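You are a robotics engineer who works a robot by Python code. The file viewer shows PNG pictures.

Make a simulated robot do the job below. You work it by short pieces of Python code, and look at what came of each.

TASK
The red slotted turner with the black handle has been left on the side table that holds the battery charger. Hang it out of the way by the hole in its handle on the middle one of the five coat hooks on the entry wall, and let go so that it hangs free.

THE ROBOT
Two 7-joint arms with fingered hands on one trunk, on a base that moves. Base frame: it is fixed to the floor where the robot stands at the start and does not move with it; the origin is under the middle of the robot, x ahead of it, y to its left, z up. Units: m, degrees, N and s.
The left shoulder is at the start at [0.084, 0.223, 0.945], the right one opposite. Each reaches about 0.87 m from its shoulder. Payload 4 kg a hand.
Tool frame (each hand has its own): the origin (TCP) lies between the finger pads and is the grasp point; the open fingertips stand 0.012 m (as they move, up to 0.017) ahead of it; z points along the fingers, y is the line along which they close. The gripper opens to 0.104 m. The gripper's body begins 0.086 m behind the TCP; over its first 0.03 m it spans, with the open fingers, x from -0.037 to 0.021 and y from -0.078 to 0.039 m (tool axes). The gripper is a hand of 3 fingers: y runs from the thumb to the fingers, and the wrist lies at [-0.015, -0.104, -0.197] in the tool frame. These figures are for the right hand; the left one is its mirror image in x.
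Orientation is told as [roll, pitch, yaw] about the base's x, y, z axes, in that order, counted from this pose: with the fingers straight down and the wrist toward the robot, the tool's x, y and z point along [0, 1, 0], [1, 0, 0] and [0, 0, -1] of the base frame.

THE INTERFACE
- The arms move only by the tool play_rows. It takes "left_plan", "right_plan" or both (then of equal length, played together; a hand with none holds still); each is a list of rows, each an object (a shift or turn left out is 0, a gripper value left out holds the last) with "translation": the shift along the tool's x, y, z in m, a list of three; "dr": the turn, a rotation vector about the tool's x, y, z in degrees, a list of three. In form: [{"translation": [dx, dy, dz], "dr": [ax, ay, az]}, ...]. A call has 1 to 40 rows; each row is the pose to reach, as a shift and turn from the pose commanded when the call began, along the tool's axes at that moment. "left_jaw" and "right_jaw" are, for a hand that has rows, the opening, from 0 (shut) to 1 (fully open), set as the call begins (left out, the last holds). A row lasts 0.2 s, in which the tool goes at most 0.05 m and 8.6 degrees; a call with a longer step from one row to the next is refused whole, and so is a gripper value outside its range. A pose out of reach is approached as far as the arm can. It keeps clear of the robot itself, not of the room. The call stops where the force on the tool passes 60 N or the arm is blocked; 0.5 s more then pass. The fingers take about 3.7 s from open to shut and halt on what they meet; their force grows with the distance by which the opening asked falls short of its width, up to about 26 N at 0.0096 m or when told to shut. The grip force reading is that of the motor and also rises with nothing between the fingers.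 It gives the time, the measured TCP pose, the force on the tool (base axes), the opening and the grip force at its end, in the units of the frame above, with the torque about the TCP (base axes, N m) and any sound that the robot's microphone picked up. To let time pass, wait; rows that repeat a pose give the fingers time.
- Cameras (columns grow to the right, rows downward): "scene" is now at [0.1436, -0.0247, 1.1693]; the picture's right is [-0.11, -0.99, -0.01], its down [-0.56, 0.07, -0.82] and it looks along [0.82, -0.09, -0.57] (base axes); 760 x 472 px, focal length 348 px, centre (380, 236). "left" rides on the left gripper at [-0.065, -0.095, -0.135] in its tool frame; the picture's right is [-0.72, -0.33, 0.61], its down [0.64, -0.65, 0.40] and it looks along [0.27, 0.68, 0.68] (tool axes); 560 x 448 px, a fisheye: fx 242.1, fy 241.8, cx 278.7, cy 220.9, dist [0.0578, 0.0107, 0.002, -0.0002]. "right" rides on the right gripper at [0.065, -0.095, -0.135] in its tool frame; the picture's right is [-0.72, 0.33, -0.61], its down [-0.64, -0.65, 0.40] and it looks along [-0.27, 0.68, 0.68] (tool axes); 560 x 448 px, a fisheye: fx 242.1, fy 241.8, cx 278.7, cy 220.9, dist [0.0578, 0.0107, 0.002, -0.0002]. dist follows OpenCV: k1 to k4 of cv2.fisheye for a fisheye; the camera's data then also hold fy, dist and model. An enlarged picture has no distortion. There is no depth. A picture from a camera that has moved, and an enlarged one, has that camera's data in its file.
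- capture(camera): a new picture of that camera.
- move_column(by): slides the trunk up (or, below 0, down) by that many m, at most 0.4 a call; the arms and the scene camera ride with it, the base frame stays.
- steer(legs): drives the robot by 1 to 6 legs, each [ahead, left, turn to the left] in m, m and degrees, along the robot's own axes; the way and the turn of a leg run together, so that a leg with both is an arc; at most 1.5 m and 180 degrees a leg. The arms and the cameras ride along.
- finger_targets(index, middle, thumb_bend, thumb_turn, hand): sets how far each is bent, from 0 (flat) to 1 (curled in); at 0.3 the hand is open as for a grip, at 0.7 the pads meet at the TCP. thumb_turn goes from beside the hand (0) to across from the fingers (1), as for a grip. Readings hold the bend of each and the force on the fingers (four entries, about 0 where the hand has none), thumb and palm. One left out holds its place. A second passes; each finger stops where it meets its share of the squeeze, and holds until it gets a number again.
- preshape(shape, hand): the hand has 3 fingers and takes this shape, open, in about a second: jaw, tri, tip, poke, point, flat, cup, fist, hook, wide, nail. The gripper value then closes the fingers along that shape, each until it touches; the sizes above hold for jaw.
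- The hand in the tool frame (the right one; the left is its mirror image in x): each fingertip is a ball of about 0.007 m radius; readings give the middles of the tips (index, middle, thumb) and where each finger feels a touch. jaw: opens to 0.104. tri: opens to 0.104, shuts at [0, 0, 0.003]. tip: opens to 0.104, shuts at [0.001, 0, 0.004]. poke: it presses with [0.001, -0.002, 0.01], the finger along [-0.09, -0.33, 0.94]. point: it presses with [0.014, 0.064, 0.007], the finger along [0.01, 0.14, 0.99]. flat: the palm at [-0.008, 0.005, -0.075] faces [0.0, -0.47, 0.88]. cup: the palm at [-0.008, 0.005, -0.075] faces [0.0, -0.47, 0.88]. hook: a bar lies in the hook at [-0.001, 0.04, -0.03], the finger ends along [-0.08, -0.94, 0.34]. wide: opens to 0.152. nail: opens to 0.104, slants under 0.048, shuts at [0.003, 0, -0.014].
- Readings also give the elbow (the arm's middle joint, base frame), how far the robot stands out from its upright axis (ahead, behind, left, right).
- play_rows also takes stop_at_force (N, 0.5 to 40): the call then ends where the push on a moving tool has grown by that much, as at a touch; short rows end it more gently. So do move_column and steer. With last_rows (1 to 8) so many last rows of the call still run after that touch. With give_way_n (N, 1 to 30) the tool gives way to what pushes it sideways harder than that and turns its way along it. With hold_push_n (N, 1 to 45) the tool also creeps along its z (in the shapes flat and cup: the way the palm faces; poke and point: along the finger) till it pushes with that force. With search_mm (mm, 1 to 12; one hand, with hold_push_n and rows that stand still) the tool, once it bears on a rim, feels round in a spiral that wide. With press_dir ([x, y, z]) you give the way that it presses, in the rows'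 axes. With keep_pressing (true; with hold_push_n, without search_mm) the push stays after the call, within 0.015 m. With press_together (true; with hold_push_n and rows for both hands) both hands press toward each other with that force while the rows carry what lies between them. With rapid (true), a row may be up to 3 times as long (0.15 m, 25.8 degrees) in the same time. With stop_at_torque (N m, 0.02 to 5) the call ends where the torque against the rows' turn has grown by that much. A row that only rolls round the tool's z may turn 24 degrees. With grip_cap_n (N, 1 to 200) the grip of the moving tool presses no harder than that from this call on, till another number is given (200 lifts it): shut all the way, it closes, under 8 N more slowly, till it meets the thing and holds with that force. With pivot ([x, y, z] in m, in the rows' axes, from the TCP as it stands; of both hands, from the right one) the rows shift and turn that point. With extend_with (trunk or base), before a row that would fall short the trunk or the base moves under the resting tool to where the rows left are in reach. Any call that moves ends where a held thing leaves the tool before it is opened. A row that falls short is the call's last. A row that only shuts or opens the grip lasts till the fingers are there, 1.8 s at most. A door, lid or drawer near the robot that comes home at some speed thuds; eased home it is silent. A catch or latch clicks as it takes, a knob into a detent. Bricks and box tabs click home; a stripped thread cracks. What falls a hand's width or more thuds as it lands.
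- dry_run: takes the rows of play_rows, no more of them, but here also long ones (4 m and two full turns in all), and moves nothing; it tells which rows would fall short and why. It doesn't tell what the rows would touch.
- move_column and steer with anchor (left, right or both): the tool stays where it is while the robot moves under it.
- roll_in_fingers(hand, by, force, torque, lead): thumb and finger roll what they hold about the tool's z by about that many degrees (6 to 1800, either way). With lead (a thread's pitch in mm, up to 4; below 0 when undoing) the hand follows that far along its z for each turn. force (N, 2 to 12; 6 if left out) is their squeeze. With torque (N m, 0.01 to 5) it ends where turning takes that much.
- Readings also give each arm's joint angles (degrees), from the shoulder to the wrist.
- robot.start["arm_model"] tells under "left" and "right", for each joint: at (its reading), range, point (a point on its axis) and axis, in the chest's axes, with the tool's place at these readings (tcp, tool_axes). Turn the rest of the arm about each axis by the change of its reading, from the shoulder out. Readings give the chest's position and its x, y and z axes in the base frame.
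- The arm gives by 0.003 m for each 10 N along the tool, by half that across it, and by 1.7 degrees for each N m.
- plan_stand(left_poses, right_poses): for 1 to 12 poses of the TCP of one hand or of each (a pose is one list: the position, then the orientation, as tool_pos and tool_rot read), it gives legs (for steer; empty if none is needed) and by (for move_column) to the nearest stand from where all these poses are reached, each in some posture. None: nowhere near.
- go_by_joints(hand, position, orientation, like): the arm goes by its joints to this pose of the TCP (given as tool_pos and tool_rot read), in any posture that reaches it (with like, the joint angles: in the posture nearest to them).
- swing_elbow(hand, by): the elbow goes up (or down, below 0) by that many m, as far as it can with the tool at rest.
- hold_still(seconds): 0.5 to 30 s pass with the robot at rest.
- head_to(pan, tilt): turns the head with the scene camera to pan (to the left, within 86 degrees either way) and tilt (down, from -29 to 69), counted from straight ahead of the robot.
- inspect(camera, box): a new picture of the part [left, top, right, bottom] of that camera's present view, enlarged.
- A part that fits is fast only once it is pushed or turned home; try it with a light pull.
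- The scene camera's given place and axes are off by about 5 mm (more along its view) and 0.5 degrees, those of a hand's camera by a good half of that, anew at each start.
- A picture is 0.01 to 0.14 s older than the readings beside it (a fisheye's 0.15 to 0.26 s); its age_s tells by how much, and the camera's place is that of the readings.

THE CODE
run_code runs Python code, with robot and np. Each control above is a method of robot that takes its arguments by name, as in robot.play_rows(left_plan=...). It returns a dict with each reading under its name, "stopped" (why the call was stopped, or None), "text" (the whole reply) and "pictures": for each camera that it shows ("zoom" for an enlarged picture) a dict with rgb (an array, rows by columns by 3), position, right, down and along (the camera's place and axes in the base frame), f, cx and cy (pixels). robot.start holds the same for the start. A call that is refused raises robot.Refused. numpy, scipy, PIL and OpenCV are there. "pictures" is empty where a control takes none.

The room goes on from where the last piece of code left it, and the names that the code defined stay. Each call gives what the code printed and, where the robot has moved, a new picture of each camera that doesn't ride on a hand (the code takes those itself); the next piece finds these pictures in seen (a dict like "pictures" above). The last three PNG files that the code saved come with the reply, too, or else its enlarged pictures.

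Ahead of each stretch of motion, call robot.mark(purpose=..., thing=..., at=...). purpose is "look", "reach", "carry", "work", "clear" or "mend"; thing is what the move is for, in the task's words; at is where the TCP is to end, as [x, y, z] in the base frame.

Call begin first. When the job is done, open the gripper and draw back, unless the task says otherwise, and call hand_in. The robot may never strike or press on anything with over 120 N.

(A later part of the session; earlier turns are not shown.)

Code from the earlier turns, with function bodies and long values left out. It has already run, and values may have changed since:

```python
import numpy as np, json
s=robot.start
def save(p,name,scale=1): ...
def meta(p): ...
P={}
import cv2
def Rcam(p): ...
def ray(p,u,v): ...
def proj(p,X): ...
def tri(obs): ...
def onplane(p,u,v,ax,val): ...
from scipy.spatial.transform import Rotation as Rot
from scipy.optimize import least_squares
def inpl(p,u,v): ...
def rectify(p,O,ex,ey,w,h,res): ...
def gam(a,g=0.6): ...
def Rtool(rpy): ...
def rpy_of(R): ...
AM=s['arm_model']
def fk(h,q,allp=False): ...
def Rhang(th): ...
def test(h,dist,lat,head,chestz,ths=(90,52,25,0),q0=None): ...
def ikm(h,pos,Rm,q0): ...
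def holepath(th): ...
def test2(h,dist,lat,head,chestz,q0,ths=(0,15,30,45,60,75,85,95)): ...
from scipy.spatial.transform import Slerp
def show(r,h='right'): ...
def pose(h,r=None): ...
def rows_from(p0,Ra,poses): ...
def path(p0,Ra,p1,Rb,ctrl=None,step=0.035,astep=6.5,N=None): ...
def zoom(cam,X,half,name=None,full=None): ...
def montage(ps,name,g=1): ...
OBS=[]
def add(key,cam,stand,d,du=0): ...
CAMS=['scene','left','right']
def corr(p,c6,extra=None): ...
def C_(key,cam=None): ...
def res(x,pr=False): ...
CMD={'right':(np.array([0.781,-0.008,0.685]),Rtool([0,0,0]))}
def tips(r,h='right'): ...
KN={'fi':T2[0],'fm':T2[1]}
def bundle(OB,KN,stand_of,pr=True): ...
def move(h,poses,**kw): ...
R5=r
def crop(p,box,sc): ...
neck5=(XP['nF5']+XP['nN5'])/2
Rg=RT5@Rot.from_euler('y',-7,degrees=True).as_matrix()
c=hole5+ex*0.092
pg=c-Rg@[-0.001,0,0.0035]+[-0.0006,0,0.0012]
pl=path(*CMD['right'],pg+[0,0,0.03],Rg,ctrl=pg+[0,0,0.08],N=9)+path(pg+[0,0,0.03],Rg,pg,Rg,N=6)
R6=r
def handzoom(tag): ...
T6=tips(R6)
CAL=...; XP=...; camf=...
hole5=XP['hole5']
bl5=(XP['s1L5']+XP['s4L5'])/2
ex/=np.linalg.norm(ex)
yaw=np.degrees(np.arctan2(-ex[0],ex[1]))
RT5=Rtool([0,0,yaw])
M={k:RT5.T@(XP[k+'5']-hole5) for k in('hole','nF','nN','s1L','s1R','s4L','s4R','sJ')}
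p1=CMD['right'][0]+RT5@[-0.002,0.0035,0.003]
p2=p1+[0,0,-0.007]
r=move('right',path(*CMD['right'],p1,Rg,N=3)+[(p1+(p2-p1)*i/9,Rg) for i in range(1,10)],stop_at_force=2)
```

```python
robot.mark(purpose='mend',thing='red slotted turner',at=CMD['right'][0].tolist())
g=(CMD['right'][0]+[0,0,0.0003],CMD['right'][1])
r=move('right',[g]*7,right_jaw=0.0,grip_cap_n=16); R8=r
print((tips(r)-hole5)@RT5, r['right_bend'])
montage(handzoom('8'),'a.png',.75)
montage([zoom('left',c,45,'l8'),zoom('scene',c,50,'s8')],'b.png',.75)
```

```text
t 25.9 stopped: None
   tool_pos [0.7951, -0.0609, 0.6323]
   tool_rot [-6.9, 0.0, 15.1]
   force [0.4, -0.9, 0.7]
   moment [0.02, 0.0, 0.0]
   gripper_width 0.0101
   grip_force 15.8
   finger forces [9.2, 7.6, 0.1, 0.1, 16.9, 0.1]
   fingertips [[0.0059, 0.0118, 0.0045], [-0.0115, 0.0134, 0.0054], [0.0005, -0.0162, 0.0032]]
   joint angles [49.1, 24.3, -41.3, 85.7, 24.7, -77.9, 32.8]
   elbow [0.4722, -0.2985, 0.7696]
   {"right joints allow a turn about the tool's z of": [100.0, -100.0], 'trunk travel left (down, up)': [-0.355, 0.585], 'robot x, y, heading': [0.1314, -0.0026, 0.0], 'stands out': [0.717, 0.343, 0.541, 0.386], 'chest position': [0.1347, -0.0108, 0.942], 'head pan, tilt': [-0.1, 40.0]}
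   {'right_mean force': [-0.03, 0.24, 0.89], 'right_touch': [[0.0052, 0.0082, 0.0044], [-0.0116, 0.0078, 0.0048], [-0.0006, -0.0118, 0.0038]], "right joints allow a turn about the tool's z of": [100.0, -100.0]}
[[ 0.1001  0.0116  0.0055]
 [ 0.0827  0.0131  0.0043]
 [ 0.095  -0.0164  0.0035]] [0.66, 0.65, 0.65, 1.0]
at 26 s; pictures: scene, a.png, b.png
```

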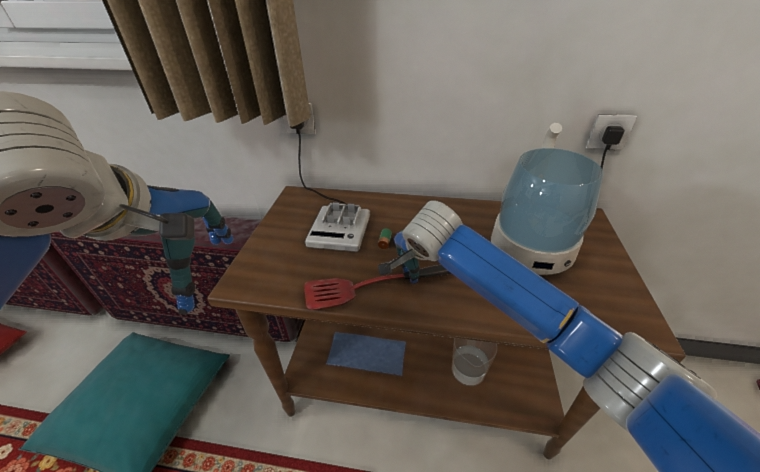

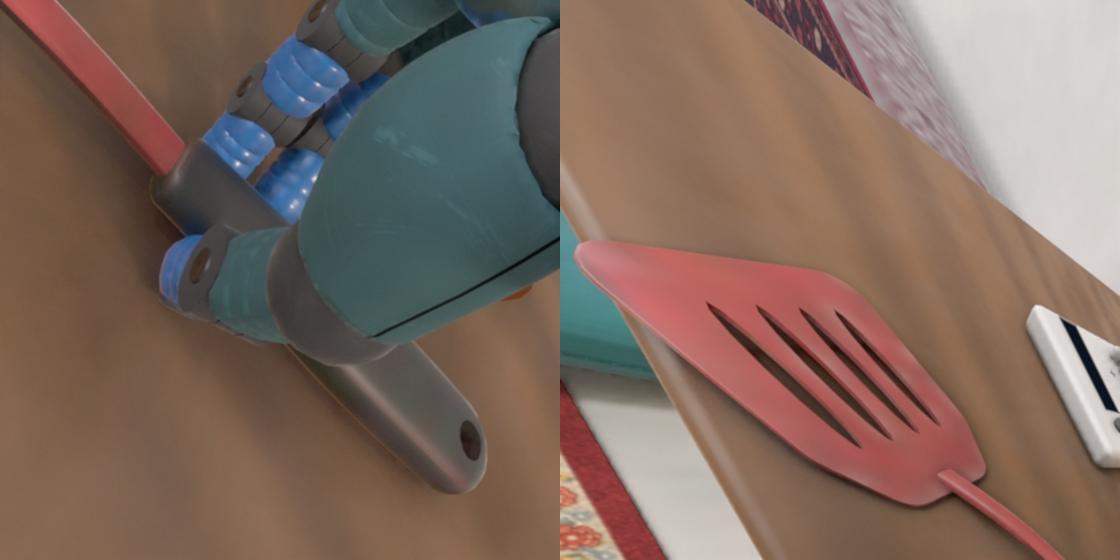

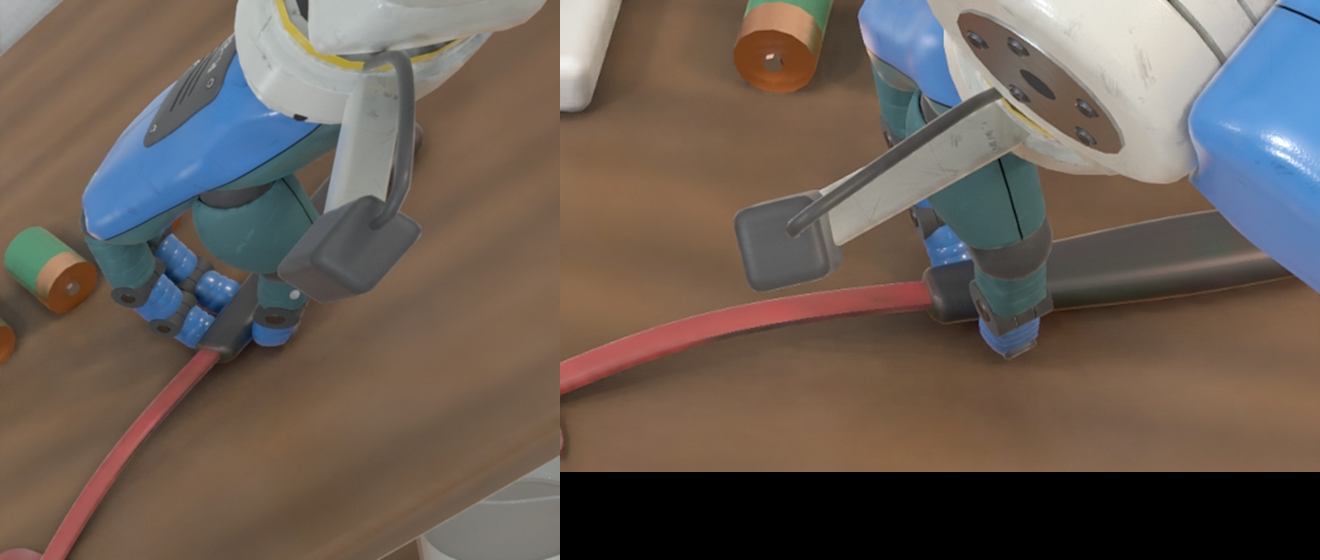

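```python
p1=CMD['right'][0]+[0,0,0.02]
robot.mark(purpose='carry',thing='red slotted turner',at=p1.tolist())
r=move('right',path(*CMD['right'],p1,CMD['right'][1],N=5)); R9=r
montage(handzoom('9'),'a.png',.75)
montage([zoom('left',c+[0,0,0.02],45,'l9'),zoom('scene',c+[0,0.03,0.02],90,'s9')],'b.png',.75)
```

```text
t 27.3 stopped: None
   tool_pos [0.7964, -0.0611, 0.6539]
   tool_rot [-6.9, 0.0, 15.0]
   force [0.4, -0.2, -1.3]
   moment [-0.06, 0.03, -0.04]
   gripper_width 0.01
   grip_force 15.8
   finger forces [9.4, 7.4, 0.1, 0.0, 16.9, 0.0]
   fingertips [[0.0059, 0.0118, 0.0045], [-0.0115, 0.0134, 0.0054], [0.0005, -0.0162, 0.0032]]
   joint angles [50.5, 24.7, -40.3, 86.9, 25.9, -80.2, 32.4]
   elbow [0.4784, -0.2984, 0.7765]
   {"right joints allow a turn about the tool's z of": [110.0, -100.0], 'trunk travel left (down, up)': [-0.355, 0.585], 'robot x, y, heading': [0.1314, -0.0026, 0.0], 'stands out': [0.717, 0.343, 0.541, 0.387], 'chest position': [0.135, -0.0108, 0.942], 'head pan, tilt': [-0.1, 40.0]}
   {'right_touch': [[0.0058, 0.008, 0.0038], [-0.0122, 0.0079, 0.005], [-0.0008, -0.0121, 0.0042]], "right joints allow a turn about the tool's z of": [110.0, -100.0]}
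at 27 s; pictures: scene, a.png, b.png
```

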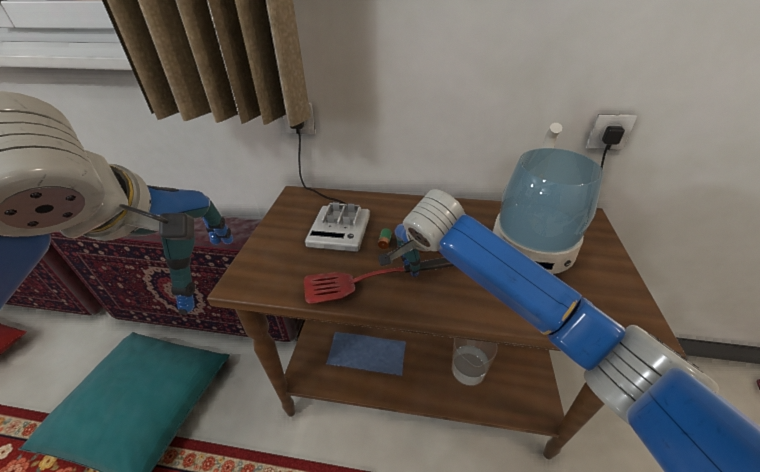

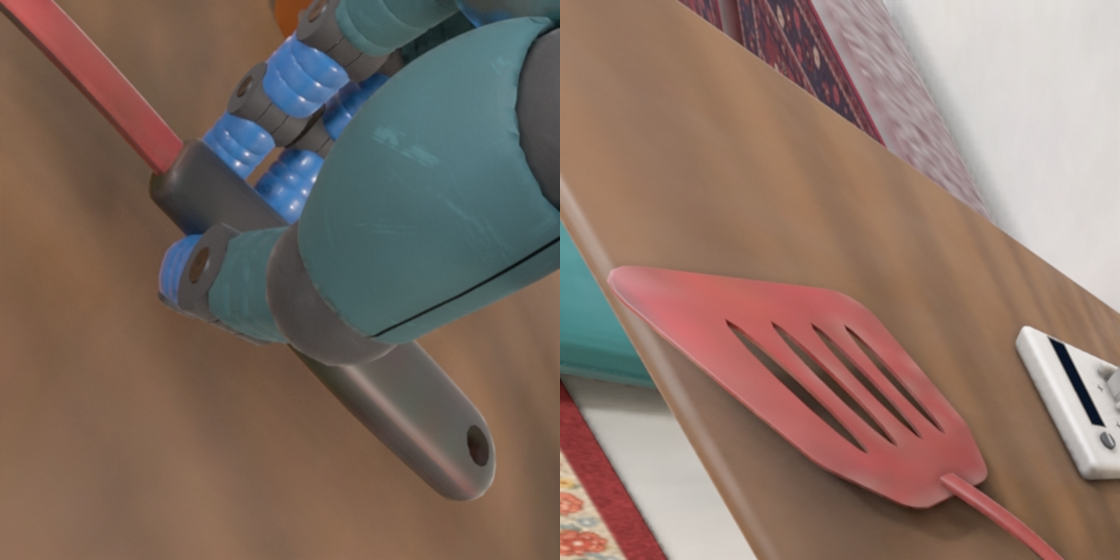

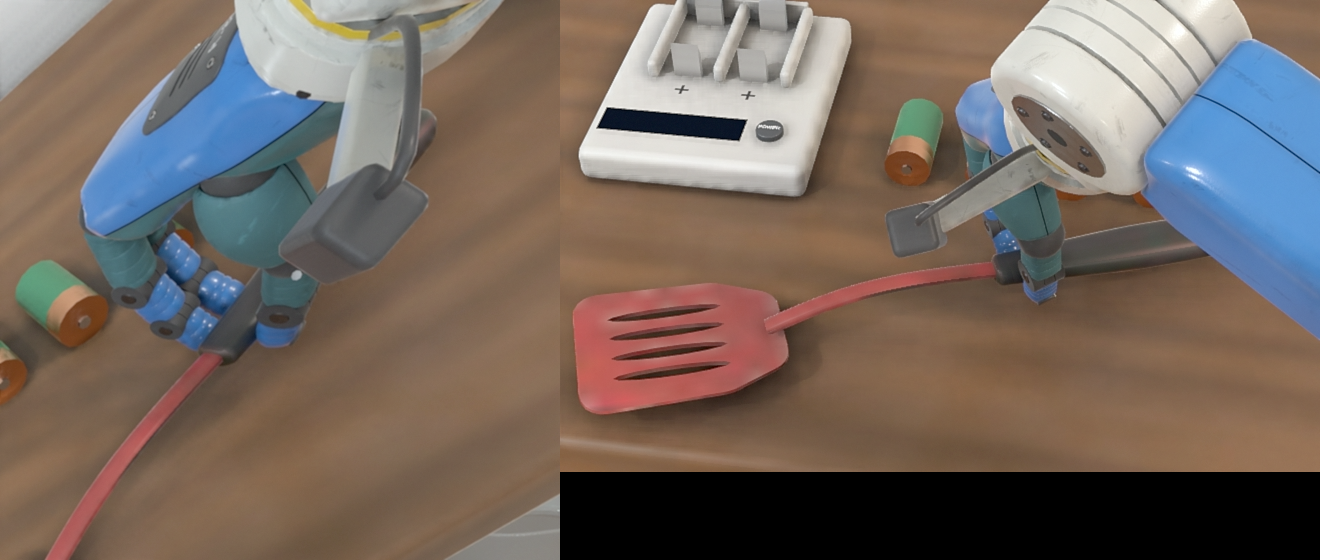

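```python
def toolcam(p,h='right',r=None):
    # the picture with the camera's corrected pose in the tool frame
    q=dict(p); q['position'],Rc=TC[h]; q['right'],q['down'],q['along']=Rc; return corr(q,CAL[h])
TC={}
for h,pp,rr in(('right',P['right0'],s),('left',P['left0'],s)):
    p_,R_=pose(h,rr); TC[h]=(R_.T@(np.array(pp['position'])-p_),Rcam(pp)@R_); print(TC[h])
def inhand(obs,x0=None):
    def f(x):
        R=Rot.from_rotvec(x[:3]).as_matrix()
        return np.concatenate([proj(q,x[3:]+R@M[k])-uv for q,k,uv in ob])
    ob=[(toolcam(P[key]),k,np.array(uv)) for key,d in obs.items() for k,uv in d.items()]
    so=least_squares(f,np.r_[0,0.1,0,-0.09,0,0.01],x_scale=0.01)
    print('rot',np.degrees(so.x[:3]),'hole',so.x[3:],'rms',np.sqrt(np.mean(so.fun**2))); return so.x
O8={'r8n':dict(hole=(470.5,441),nF=(189,146),nN=(162,176)),'r8b':dict(s1L=(834-560,309),s1R=(941-560,425),s4L=(705-560,301),s4R=(863-560,450),sJ=(940-560,475))}
O9={'r9n':dict(hole=(478,445.5),nF=(187,145),nN=(162,175)),'r9b':dict(s1L=(845-560,325),s1R=(944-560,431),s4L=(725-560,319),s4R=(868-560,454),sJ=(943-560,479))}
x8=inhand(O8); x9=inhand(O9)
def track(pa,pb,d,w=14,sr=40):
    A=np.asarray(pa['rgb']).astype(np.float32);B=np.asarray(pb['rgb']).astype(np.float32); out={}
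    for k,(u,v) in d.items():
        ui,vi=int(round(u)),int(round(v)); ww=w+10 if k=='hole' else w
        T=A[vi-ww:vi+ww+1,ui-w:ui+w+1]; x0,y0=max(0,ui-w-sr),max(0,vi-ww-sr); S=B[y0:vi+ww+sr+1,x0:ui+w+sr+1]
        m=cv2.matchTemplate(S,T,cv2.TM_CCOEFF_NORMED); j,i=np.unravel_index(m.argmax(),m.shape)
        sub=lambda a,b,c:0.5*(a-c)/(a-2*b+c)
        di=sub(*m[j,i-1:i+2]) if 0<i<m.shape[1]-1 else 0; dj=sub(*m[j-1:j+2,i]) if 0<j<m.shape[0]-1 else 0
        out[k]=(round(float(x0+i+di+w+u-ui),2),round(float(y0+j+dj+ww+v-vi),2))
    return out
def follow(tag,ref,Oref):
    O={'r'+tag+e:track(P['r'+ref+e],P['r'+tag+e],Oref['r'+ref+e]) for e in'nb'}; print(O); return O,inhand(O)
p1=CMD['right'][0]+[0,0,0.03]
robot.mark(purpose='carry',thing='red slotted turner',at=p1.tolist())
r=move('right',path(*CMD['right'],p1,CMD['right'][1],N=8)); R10=r
montage(handzoom('10'),'a.png',.75)
O10,x10=follow('10','9',O9)
```

```text
(array([ 0.0646, -0.0953, -0.134 ]), array([[-0.7198,  0.3249, -0.6135],
       [-0.6395, -0.654 ,  0.4041],
       [-0.2699,  0.6831,  0.6785]]))
(array([-0.0631, -0.0955, -0.1352]), array([[-0.719 , -0.3245,  0.6145],
       [ 0.6402, -0.6533,  0.404 ],
       [ 0.2703,  0.6841,  0.6775]]))
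rot [0.8562 7.016  0.8791] hole [-0.0946 -0.0006  0.0134] rms 1.192476421676284
rot [1.8576 5.2863 1.8159] hole [-0.0948 -0.0019  0.0107] rms 1.3092792567882217
t 29.2 stopped: None
   tool_pos [0.7956, -0.0611, 0.6842]
   tool_rot [-6.9, 0.0, 15.0]
   force [0.7, 0.8, -1.1]
   moment [-0.02, -0.01, 0.0]
   gripper_width 0.0092
   grip_force 15.9
   finger forces [9.3, 7.2, 0.0, 0.1, 16.4, 0.0]
   fingertips [[0.0055, 0.0113, 0.0048], [-0.0112, 0.0131, 0.0049], [0.0005, -0.0162, 0.0032]]
   joint angles [52.7, 25.2, -38.8, 88.3, 27.6, -83.6, 32.1]
   elbow [0.4882, -0.3011, 0.7872]
   {"right joints allow a turn about the tool's z of": [110.0, -100.0], 'trunk travel left (down, up)': [-0.355, 0.585], 'robot x, y, heading': [0.1314, -0.0026, 0.0], 'stands out': [0.717, 0.343, 0.541, 0.386], 'chest position': [0.1349, -0.0108, 0.942], 'head pan, tilt': [-0.1, 40.0]}
   {'right_touch': [[0.0045, 0.0085, 0.0032], [-0.0118, 0.0086, 0.0052], [-0.0014, -0.0109, 0.0041]], "right joints allow a turn about the tool's z of": [110.0, -100.0]}
{'r10n': {'hole': (476.03, 447.39), 'nF': (187.29, 144.22), 'nN': (162.96, 173.71)}, 'r10b': {'s1L': (289.65, 325.33), 's1R': (386.89, 430.1), 's4L': (171.24, 316.75), 's4R': (311.18, 451.89), 'sJ': (385.37, 477.72)}}
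rot [2.6965 5.5187 2.2254] hole [-0.0948 -0.0024  0.0113] rms 1.3478732586290134
at 29 s; pictures: scene, a.png
```

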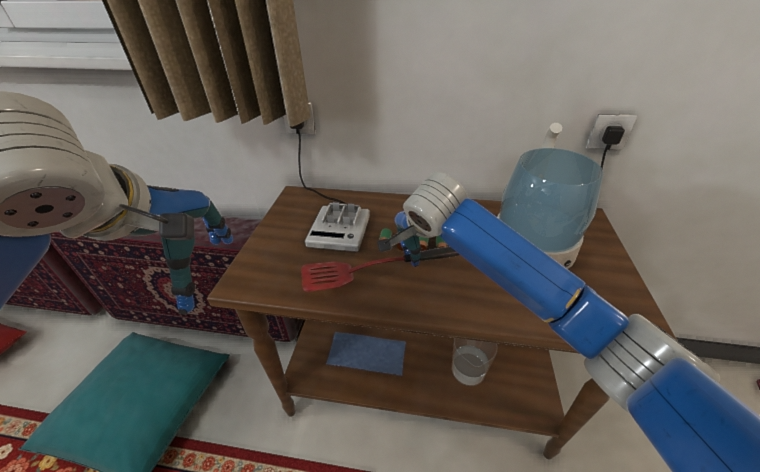

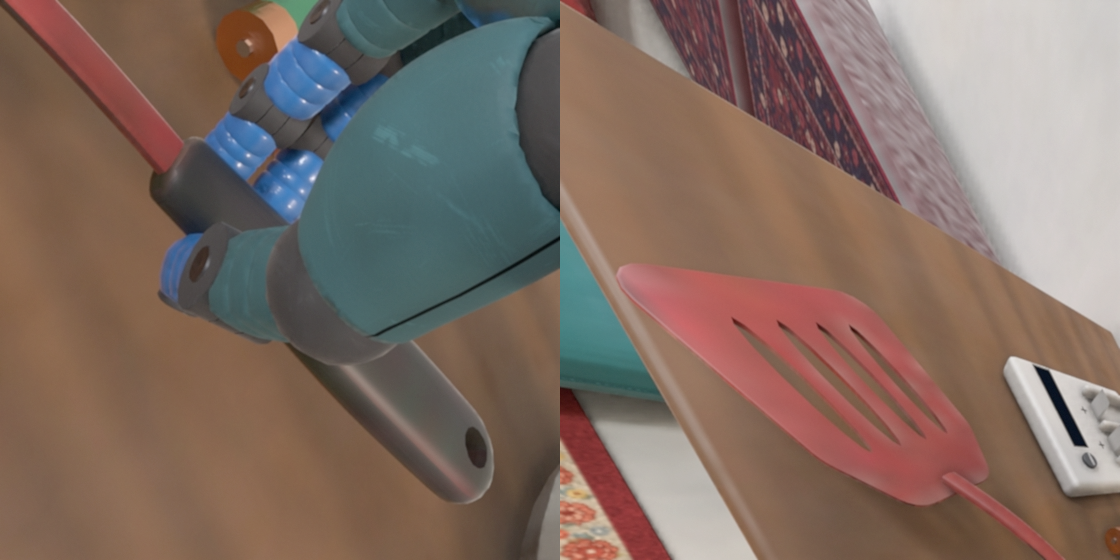

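```python
r=robot.hold_still(seconds=2.5); show(r)
montage(handzoom('11'),'a.png',.75)
O11,x11=follow('11','10',O10)
```

```text
t 31.7 stopped: None
   tool_pos [0.7957, -0.0611, 0.6841]
   tool_rot [-7.0, 0.0, 15.0]
   force [-0.7, -0.1, -0.2]
   moment [0.01, -0.01, -0.03]
   gripper_width 0.0093
   grip_force 15.7
   finger forces [9.8, 7.4, 0.0, 0.0, 17.4, 0.0]
   fingertips [[0.0054, 0.0124, 0.0039], [-0.0112, 0.0131, 0.0049], [0.0005, -0.0162, 0.0032]]
   joint angles [52.7, 25.2, -38.8, 88.3, 27.6, -83.6, 32.1]
   elbow [0.4882, -0.3011, 0.7872]
   {'trunk travel left (down, up)': [-0.355, 0.585], 'robot x, y, heading': [0.1314, -0.0026, 0.0], 'stands out': [0.717, 0.343, 0.541, 0.386], 'chest position': [0.135, -0.0108, 0.942], 'head pan, tilt': [-0.1, 40.0]}
   {'right_mean force': [-0.02, 0.1, -0.79], 'right_touch': [[0.0062, 0.0079, 0.0048], [-0.0108, 0.0083, 0.0042], [-0.0012, -0.012, 0.0048]]}
{'r11n': {'hole': (473.25, 439.64), 'nF': (186.17, 145.15), 'nN': (162.27, 175.48)}, 'r11b': {'s1L': (276.36, 318.54), 's1R': (381.06, 428.8), 's4L': (150.05, 309.87), 's4R': (302.41, 451.78), 'sJ': (380.08, 477.87)}}
rot [2.9281 6.1797 0.8723] hole [-0.0946 -0.0004  0.0124] rms 1.4072539917430615
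at 32 s; pictures: scene, a.png
```

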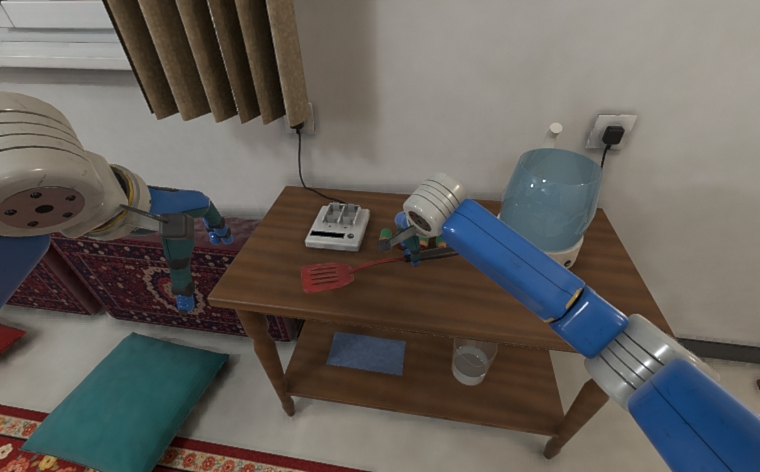

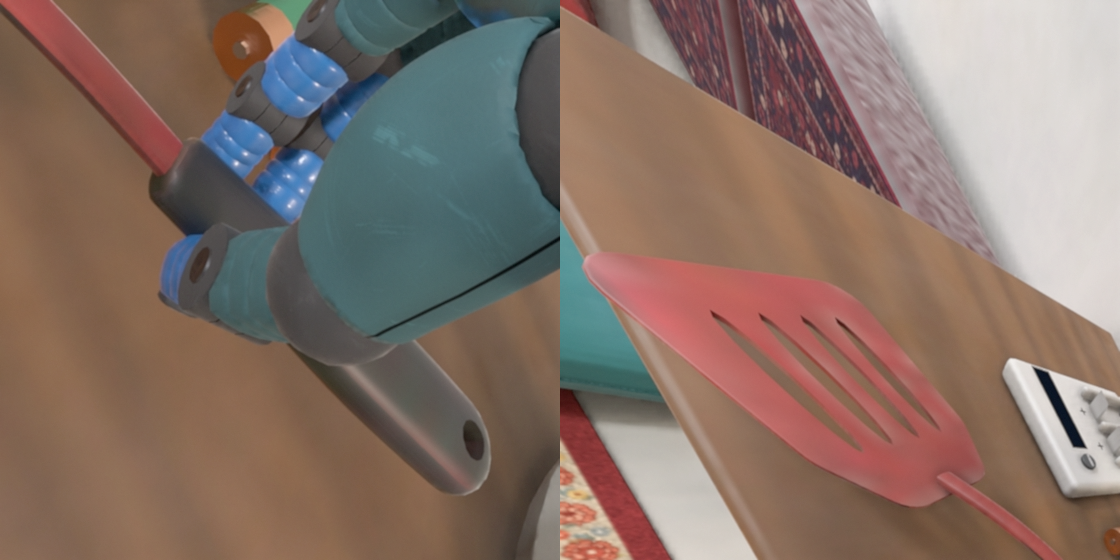

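```python
sRc=camf('sR','scene',0); zRc=camf('zR','scene',0); zR2c=camf('zR2','scene',0); s0c=camf('s0','scene',0)
ds=np.array([ray(zRc,*t_)[1] for t_ in [(224,51),(375.5,131),(500.5,198),(605.5,254),(694,302)]]); q=ds[:,:2]/ds[:,2:3]; dd=q[-1]-q[0]; print('wall dir',np.degrees(np.arctan2(dd[1],dd[0])), np.linalg.norm(np.diff(q,axis=0),axis=1))
sk=[onplane(sRc,361,352,2,0),onplane(sRc,240,470,2,0),onplane(s0c,740,345,2,0),onplane(s0c,660,342,2,0)]; print(sk)
s5c=camf('scene5','scene',5)
tc=[onplane(s5c,*uv,2,0.619) for uv in((210,297),(286,186.5),(602,209),(686,355))]; print('table',tc)
print('table dir',np.degrees(np.arctan2(*(tc[3]-tc[0])[[1,0]])),np.degrees(np.arctan2(*(tc[2]-tc[1])[[1,0]])))
ang=-8.6; n=np.array([np.cos(np.radians(ang)),np.sin(np.radians(ang)),0]); t=np.cross([0,0,1],n)
print([round(float(n@x),3) for x in sk],[round(float(n@x),3) for x in tc])
print('plug',n@tri([(camf('s0','scene',0),265,151),(camf('left0','left',0),320/1.5,137/1.5),(camf('r1a','right',1),438,180)])[0])
for k,uv in dict(pink1=(329,466),pink2=(344,445),blue1=(362,420),blue2=(374,405),cab=(398,360),rugL=(462,341),rugL2=(400,470),rugR2=(636,470),shoe=(700,440)).items():
    X=onplane(sRc,*uv,2,0.0); print(k,X,'n',round(n@X,3),'t',round(t@X,3))
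for dw in(1.17,1.2):
    o,d=ray(zR2c,278,255); base=o+d*((dw-0.02)-n@o)/(n@d); print(dw,'base',base,t@base)
```

```text
wall dir -99.52494592309253 [0.2507 0.2532 0.2528 0.2537]
[array([ 0.8165, -2.2487,  0.    ]), array([ 0.9885, -1.166 ,  0.    ]), array([ 0.9167, -1.5716,  0.    ]), array([ 0.9685, -1.2604,  0.    ])]
table [array([0.744 , 0.3602, 0.619 ]), array([1.182, 0.295, 0.619]), array([ 1.0491, -0.5981,  0.619 ]), array([ 0.6059, -0.5289,  0.619 ])]
table dir -98.82593426007261 -98.46811216191142
[1.144, 1.152, 1.141, 1.146] [0.682, 1.125, 1.127, 0.678]
plug 1.1254875350710971
pink1 [ 0.636  -1.2843  0.    ] n 0.821 t -1.175
pink2 [ 0.6174 -1.4115  0.    ] n 0.822 t -1.303
blue1 [ 0.5904 -1.5918  0.    ] n 0.822 t -1.486
blue2 [ 0.5651 -1.7205  0.    ] n 0.816 t -1.617
cab [ 0.5423 -2.2115  0.    ] n 0.867 t -2.106
rugL [ 0.1401 -2.6055  0.    ] n 0.528 t -2.555
rugL2 [ 0.3401 -1.3444  0.    ] n 0.537 t -1.278
rugR2 [-0.6138 -1.6069  0.    ] n -0.367 t -1.681
shoe [-0.9737 -1.8807  0.    ] n -0.682 t -2.005
1.17 base [ 0.9327 -1.5235  1.7388] -1.366914513915248
1.2 base [ 0.9569 -1.564   1.7536] -1.4033627778759494
at 32 s; pictures: none, as the robot has not moved
```

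```python
dw=1.16; tH=-1.355
Hl=np.array([-0.0946,0,0.018])
def holepath(th):
    c=np.array([-0.022-0.023,0,1.70]); r=0.016; a=np.radians(th)
    return c+r*np.array([-np.sin(a),0,-np.cos(a)])
def test2(h,dist,lat,head,chestz,q0,ths=(0,15,30,45,60,75,85,95)):
    Rb=Rot.from_euler('z',head,degrees=True).as_matrix(); C=np.array([-dist,lat,chestz])
    q=np.array(q0,float); out=[]; lo,hi=np.array(AM[h]['range']).T
    for th in ths:
        R=Rhang(th-8.5); p=holepath(th)+[0,0,0.028*(th>=85)]-R@Hl
        q,e=ikm(h,Rb.T@(p-C),Rb.T@R,q); el=fk(h,q,True)[2][3]
        out.append((th,np.round(q).astype(int).tolist(),round(float(e),2),int(min((q-lo).min(),(hi-q).min())),np.round(Rb@el+C,2).tolist()))
    return out
for dist,head in((0.73,0),(0.76,0),(0.77,12),(0.80,25)):
    for lat in(0.25,0.15,0.05,-0.05):
        o=test2('right',dist,lat,head,1.52,[44,28,-7,105,48,-48,-89])
        print(dist,head,lat,'err',max(x[2] for x in o),'margins',[x[3] for x in o],o[-2][1],o[-2][4])
```

```text
0.73 0 0.25 err 0.29 margins [37, 34, 36, 34, 33, 28, 13, 0] [117, 67, -75, 51, 136, -101, -67] [-0.44, -0.14, 1.72]
0.73 0 0.15 err 0.0 margins [32, 28, 30, 34, 34, 32, 21, 6] [117, 61, -71, 59, 134, -93, -56] [-0.43, -0.21, 1.73]
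0.73 0 0.05 err 0.0 margins [32, 28, 30, 34, 34, 33, 27, 12] [119, 52, -70, 59, 131, -88, -48] [-0.4, -0.26, 1.74]
0.73 0 -0.05 err 0.05 margins [34, 34, 34, 34, 34, 33, 30, 11] [123, 39, -71, 51, 130, -84, -43] [-0.39, -0.29, 1.75]
0.76 0 0.25 err 1.82 margins [44, 40, 39, 34, 33, 27, 10, 0] [118, 59, -77, 36, 135, -105, -73] [-0.45, -0.1, 1.73]
0.76 0 0.15 err 0.66 margins [38, 34, 36, 34, 33, 32, 19, 0] [118, 55, -74, 47, 134, -96, -61] [-0.44, -0.18, 1.73]
0.76 0 0.05 err 0.63 margins [39, 34, 34, 34, 34, 33, 24, 6] [120, 46, -72, 47, 132, -90, -54] [-0.42, -0.23, 1.74]
0.76 0 -0.05 err 1.66 margins [34, 34, 34, 33, 34, 33, 27, 8] [123, 32, -72, 37, 130, -88, -51] [-0.42, -0.25, 1.74]
0.77 12 0.25 err 0.72 margins [39, 36, 36, 34, 33, 26, 11, 0] [121, 78, -86, 48, 137, -103, -70] [-0.45, -0.12, 1.72]
0.77 12 0.15 err 0.0 margins [32, 29, 31, 34, 33, 31, 20, 5] [119, 73, -80, 58, 135, -95, -58] [-0.43, -0.2, 1.73]
0.77 12 0.05 err 0.0 margins [31, 27, 29, 34, 34, 33, 26, 12] [119, 64, -77, 60, 132, -89, -49] [-0.41, -0.25, 1.73]
0.77 12 -0.05 err 0.01 margins [35, 32, 33, 34, 34, 33, 30, 14] [121, 52, -77, 54, 130, -85, -44] [-0.39, -0.28, 1.74]
0.8 25 0.25 err 2.95 margins [40, 37, 34, 34, 34, 24, 1, 0] [-50, 141, 74, 19, 139, -113, -81] [-0.43, -0.03, 1.72]
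0.8 25 0.15 err 0.0 margins [32, 29, 32, 34, 34, 27, 17, 3] [129, 87, -95, 58, 134, -97, -60] [-0.43, -0.18, 1.72]
0.8 25 0.05 err 0.0 margins [29, 26, 28, 34, 33, 31, 24, 11] [124, 79, -88, 62, 132, -90, -50] [-0.41, -0.24, 1.73]
0.8 25 -0.05 err 0.0 margins [32, 28, 30, 34, 34, 33, 29, 15] [123, 68, -85, 59, 130, -85, -44] [-0.39, -0.28, 1.74]
at 32 s; pictures: none, as the robot has not moved
```

```python
robot.mark(purpose='look',thing='the way to the coat hooks',at=CMD['right'][0].tolist())
r=robot.head_to(pan=-82,tilt=42)
p0,Ra=CMD['right']; pc=np.array([0.1314+0.53,-0.03,1.10]); Rc=Rhang(77)
N=26; sl=Slerp([0,1],Rot.from_matrix([Ra,Rc])); ctrl=np.array([0.79,-0.11,0.80]); pl=[]
for i in range(1,N+1):
    u=i/N; a=0.25*u+0.75*(3*u*u-2*u**3); w=min(1,u/0.85); b=0.4*w+0.6*(3*w*w-2*w**3)
    pl.append(((1-a)**2*p0+2*a*(1-a)*ctrl+a*a*pc,sl(b).as_matrix()))
pL,RL=pose('left',r); Lp=pL+np.array([[0,0.06,0],[0,-0.06,0],[-0.065,-0.095,-0.135],[0,0.04,-0.06],[0,-0.03,-0.1],[0.015,-0.104,-0.197]])@RL.T
Tp=np.array([[0.235,0.04,-0.02],[0.235,-0.04,-0.02],[0.15,0.04,0],[0.15,-0.04,0],[-0.107,0,0.02]])
for p_,R_ in pl[::3]:
    W=p_+Tp@R_.T; print(p_,rpy_of(R_).round(0),'to left hand',np.linalg.norm(W[:,None]-Lp[None],axis=2).min().round(3),'end',W[4])
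print(robot.dry_run(right_plan=rows_from(p0,Ra,pl))['text'])
```

```text
[ 0.7949 -0.0624  0.6856] [-7. -0. 17.] to left hand 0.205 end [ 0.8259 -0.1665  0.6788]
[ 0.7932 -0.0687  0.7041] [-8. -0. 24.] to left hand 0.195 end [ 0.838  -0.1677  0.6984]
[ 0.788  -0.0756  0.7371] [-8. -1. 35.] to left hand 0.168 end [ 0.8507 -0.1645  0.7331]
[ 0.777  -0.0795  0.7848] [-10.  -1.  48.] to left hand 0.149 end [ 0.8577 -0.1525  0.7828]
[ 0.7591 -0.0778  0.8456] [-11.  -1.  61.] to left hand 0.162 end [ 0.8543 -0.1305  0.8458]
[ 0.7352 -0.0698  0.9154] [-12.  -1.  73.] to left hand 0.165 end [ 0.8394 -0.101   0.9175]
[ 0.7081 -0.057   0.9867] [-13.  -0.  83.] to left hand 0.149 end [ 0.8162 -0.0695  0.9904]
[ 0.6827 -0.0428  1.0496] [-13.  -0.  90.] to left hand 0.16 end [ 0.7914 -0.0431  1.0542]
[ 0.6647 -0.032   1.0923] [-13.   0.  90.] to left hand 0.159 end [ 0.7734 -0.032   1.0969]
every row is in reach
right fingertips at the last pose, as now bent (base frame): [[0.656, -0.018, 1.095], [0.673, -0.016, 1.098], [0.662, -0.046, 1.098]]
at 34 s; pictures: scene
```

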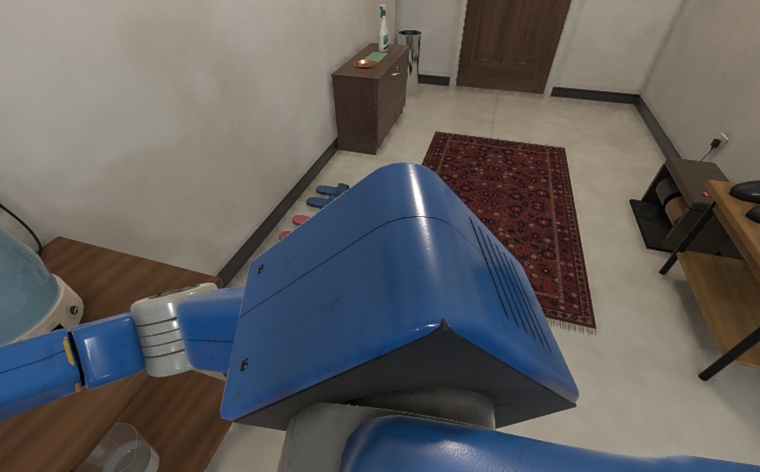

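```python
P['sW']=seen['scene']; P['sW']['cam']='scene'
for uv in((703,378),(662,273),(596,330),(537,322)): X=onplane(C_('sW'),*uv,2,0); print(X,n@X,t@X)
robot.mark(purpose='carry',thing='red slotted turner',at=pc.tolist())
r=move('right',pl); R12=r
montage(handzoom('12'),'a.png',.75)
try: O12,x12=follow('12','11',O11)
except Exception as e: print(e)
for c_ in('left','right'):
    P[c_+'12']=robot.capture(camera=c_)['pictures'][c_]; P[c_+'12']['cam']=c_
montage([P['left12'],P['right12']],'b.png',.85)
```

```text
[-0.8147 -0.8153  0.    ] -0.6836571484952285 -0.9279971349438837
[-0.8949 -1.3185  0.    ] -0.687635881394803 -1.4375353314860888
[-0.5089 -0.9641  0.    ] -0.35900435635440714 -1.0293892240102758
[-0.2902 -0.9691  0.    ] -0.14198637968329259 -1.0016409651376306
t 39.2 stopped: None
   tool_pos [0.6617, -0.0308, 1.0997]
   tool_rot [-12.9, 0.1, 90.1]
   force [0.1, 0.1, -0.7]
   moment [-0.03, -0.06, -0.02]
   gripper_width 0.0093
   grip_force 16.1
   finger forces [10.2, 7.0, 0.1, 0.0, 17.1, 0.1]
   fingertips [[0.0054, 0.0124, 0.0039], [-0.0111, 0.012, 0.0047], [0.0012, -0.0159, 0.0041]]
   joint angles [96.4, 37.6, -26.6, 78.0, 97.8, -102.0, -25.3]
   elbow [0.5257, -0.2955, 1.0486]
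   {"right joints allow a turn about the tool's z of": [200.0, -50.0], 'trunk travel left (down, up)': [-0.355, 0.585], 'robot x, y, heading': [0.1314, -0.0026, 0.0], 'stands out': [0.557, 0.343, 0.541, 0.387], 'chest position': [0.1348, -0.011, 0.9423], 'head pan, tilt': [-82.1, 41.9]}
   {'right_touch': [[0.0066, 0.0075, 0.0039], [-0.011, 0.0073, 0.0042], [0.0001, -0.0126, 0.0047]], "right joints allow a turn about the tool's z of": [200.0, -50.0]}
{'r12n': {'hole': (473.19, 447.23), 'nF': (187.41, 151.53), 'nN': (162.07, 173.05)}, 'r12b': {'s1L': (288.07, 319.82), 's1R': (342.25, 442.47), 's4L': (167.24, 309.79), 's4R': (310.77, 448.6), 'sJ': (412.59, 487.25)}}
rot [14.8422  6.3268  0.9387] hole [-0.0958 -0.0007  0.0139] rms 12.9119548815746
at 39 s; pictures: scene, a.png, b.png
```

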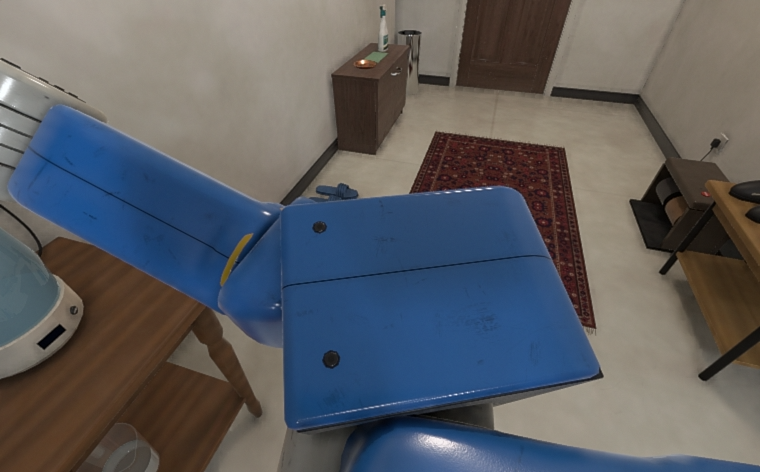

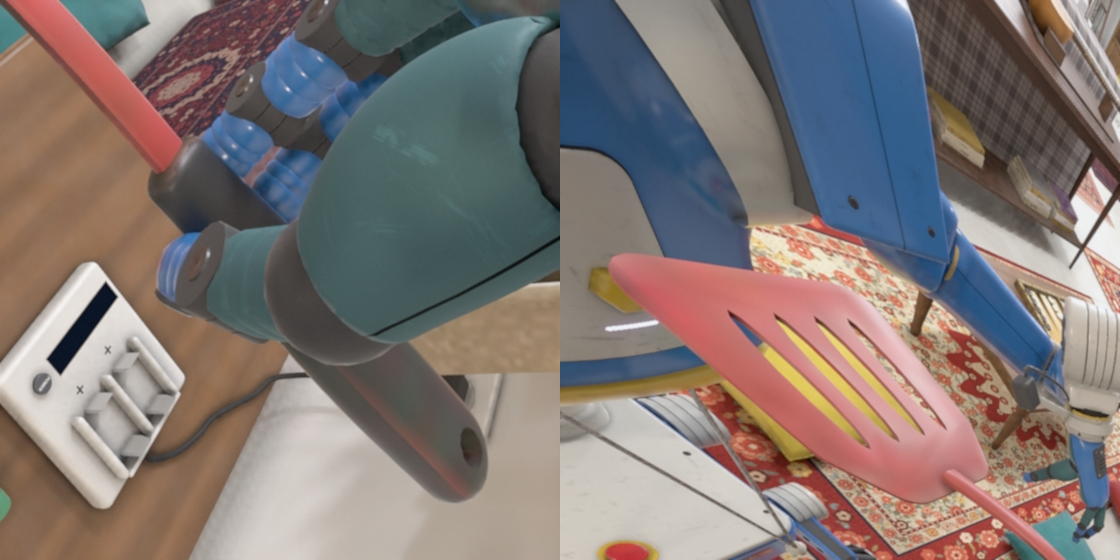

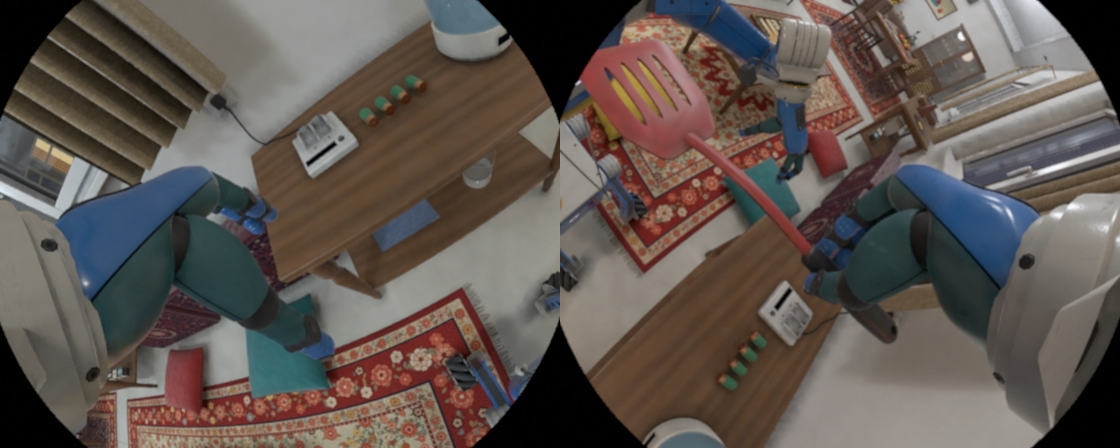

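```python
O12={'r12n':dict(hole=(470.5,447),nF=(185,142),nN=(161,173)),'r12b':dict(s1L=(288,318),s1R=(387,428),s4L=(166,310),s4R=(311,449),sJ=(385,475))}
x12=inhand(O12)
robot.mark(purpose='carry',thing='red slotted turner',at=[0.577,-1.466,1.10])
r=robot.steer(legs=[[0.028,-1.358,-8.6]]); show(r); R13=r
CMD['right']=pose('right',r)
montage(handzoom('13'),'a.png',.75)
for c_ in('left','right'):
    P[c_+'13']=robot.capture(camera=c_)['pictures'][c_]; P[c_+'13']['cam']=c_
montage([P['left13'],P['right13']],'b.png',.85)
```

```text
rot [1.7317 6.216  2.2004] hole [-0.0942 -0.0024  0.0126] rms 1.1462863368206204
t 46.2 stopped: None
   tool_pos [0.5792, -1.4671, 1.1005]
   tool_rot [-13.0, 0.1, 82.0]
   force [0.3, 0.0, 0.3]
   moment [0.02, -0.04, 0.01]
   gripper_width 0.0092
   grip_force 15.9
   finger forces [9.6, 7.9, 0.0, 0.0, 17.6, 0.0]
   fingertips [[0.0054, 0.0124, 0.0039], [-0.0105, 0.0125, 0.0049], [0.0005, -0.0158, 0.003]]
   joint angles [94.9, 39.1, -25.6, 79.4, 98.4, -102.0, -25.6]
   elbow [0.4025, -1.7234, 1.0449]
   {'trunk travel left (down, up)': [-0.356, 0.584], 'robot x, y, heading': [0.0622, -1.3655, -8.1], 'stands out': [0.557, 0.343, 0.546, 0.384], 'chest position': [0.0634, -1.3635, 0.9462], 'head pan, tilt': [-82.1, 41.9]}
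   {'right_touch': [[0.0068, 0.0075, 0.0045], [-0.0113, 0.0083, 0.0055], [-0.0004, -0.012, 0.0038]]}
at 46 s; pictures: scene, a.png, b.png
```

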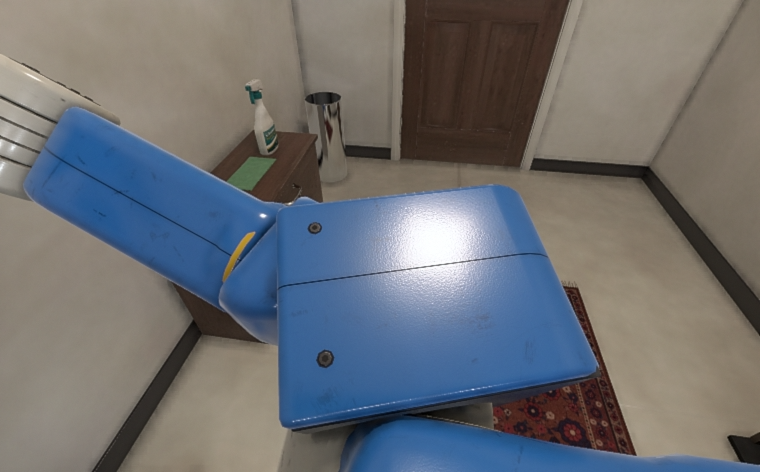

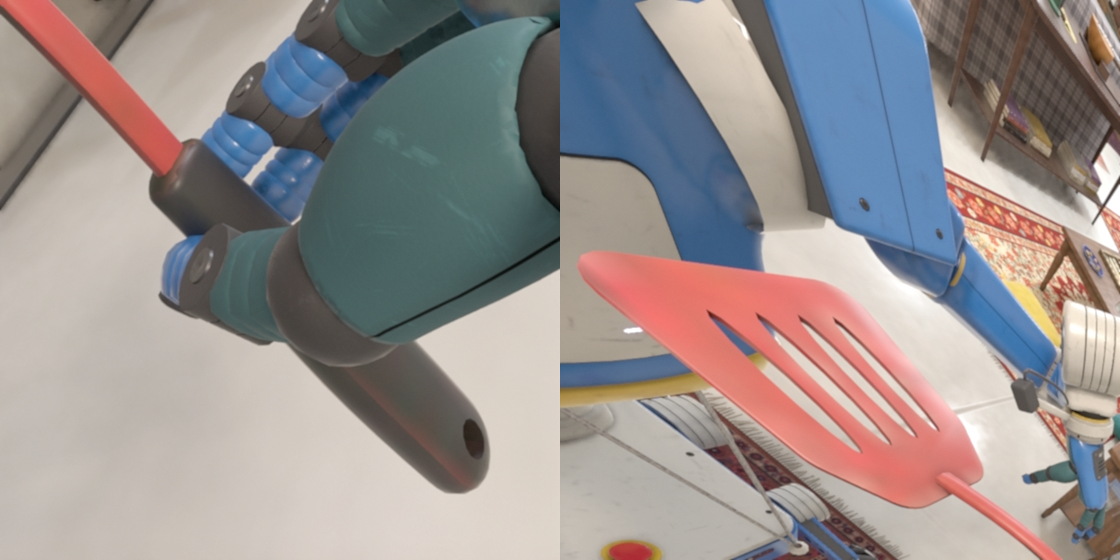

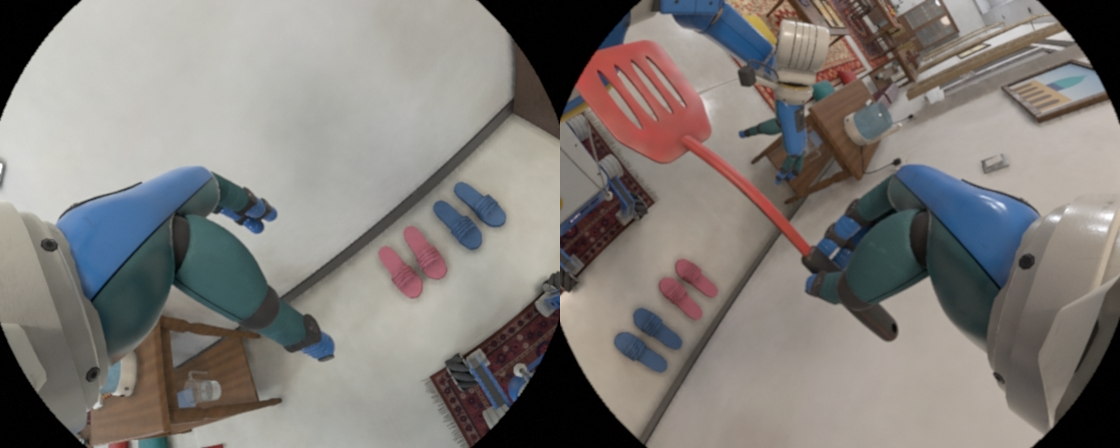

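```python
rb=np.array(r['robot x, y, heading'][:2]+[0.]); print('robot n,t',n@rb,t@rb)
for key,uvs in(('left13',[(420,296),(443,278),(479,247),(504,225),(400,213),(458,356)]),('right13',[(679-560,260),(662-560,279),(636-560,310),(617-560,335),(700-560,345)])):
    print([round(float(n@onplane(C_(key),*uv,2,0.005)),3) for uv in uvs])
robot.mark(purpose='look',thing='middle coat hook',at=CMD['right'][0].tolist())
r=robot.head_to(pan=0,tilt=-8)
HK=n*(dw-0.05)+t*tH+[0,0,1.72]
P['scene13']=robot.capture(camera='scene')['pictures']['scene']; P['scene13']['cam']='scene'
montage([P['scene13'],zoom('scene',HK,60,'s13')],'a.png',.8)
robot.mark(purpose='carry',thing='red slotted turner',at=(CMD['right'][0]+[0,0,0.575]).tolist())
r=robot.move_column(by=0.3)
P['scene14']=robot.capture(camera='scene')['pictures']['scene']; P['scene14']['cam']='scene'
montage([P['scene14'],zoom('scene',HK,60,'s14')],'b.png',.8)
r=robot.move_column(by=0.275); show(r); R15=r; CMD['right']=pose('right',r)
P['scene15']=robot.capture(camera='scene')['pictures']['scene']; P['scene15']['cam']='scene'
P['right15']=robot.capture(camera='right')['pictures']['right']; P['right15']['cam']='right'
montage([P['right15'],zoom('scene',HK,60,'s15')],'c.png',.8)
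```

```text
robot n,t 0.2656911583735091 -1.3408457399574876
[0.813, 0.814, 0.816, 0.812, 1.152, 0.552]
[0.825, 0.822, 0.82, 0.821, 1.152]
t 56.3 stopped: None
   tool_pos [0.5819, -1.4673, 1.6738]
   tool_rot [-12.9, 0.1, 81.9]
   force [0.3, -0.1, -0.6]
   moment [-0.02, -0.02, 0.02]
   gripper_width 0.0104
   grip_force 15.9
   finger forces [9.7, 7.9, 0.1, 0.1, 17.7, 0.0]
   fingertips [[0.0054, 0.0124, 0.0039], [-0.0111, 0.0121, 0.0049], [-0.0004, -0.0172, 0.0017]]
   joint angles [94.7, 39.1, -25.5, 79.7, 98.4, -102.0, -25.4]
   elbow [0.4013, -1.7221, 1.6174]
   {'trunk travel left (down, up)': [-0.931, 0.009], 'robot x, y, heading': [0.0622, -1.3655, -8.1], 'stands out': [0.559, 0.343, 0.546, 0.384], 'chest position': [0.0661, -1.364, 1.5203], 'head pan, tilt': [0.1, -8.1]}
   {'right_touch': [[0.0069, 0.0069, 0.0045], [-0.0115, 0.0076, 0.0045], [0.0001, -0.0126, 0.0034]]}
at 56 s; pictures: scene, a.png, b.png, c.png
```

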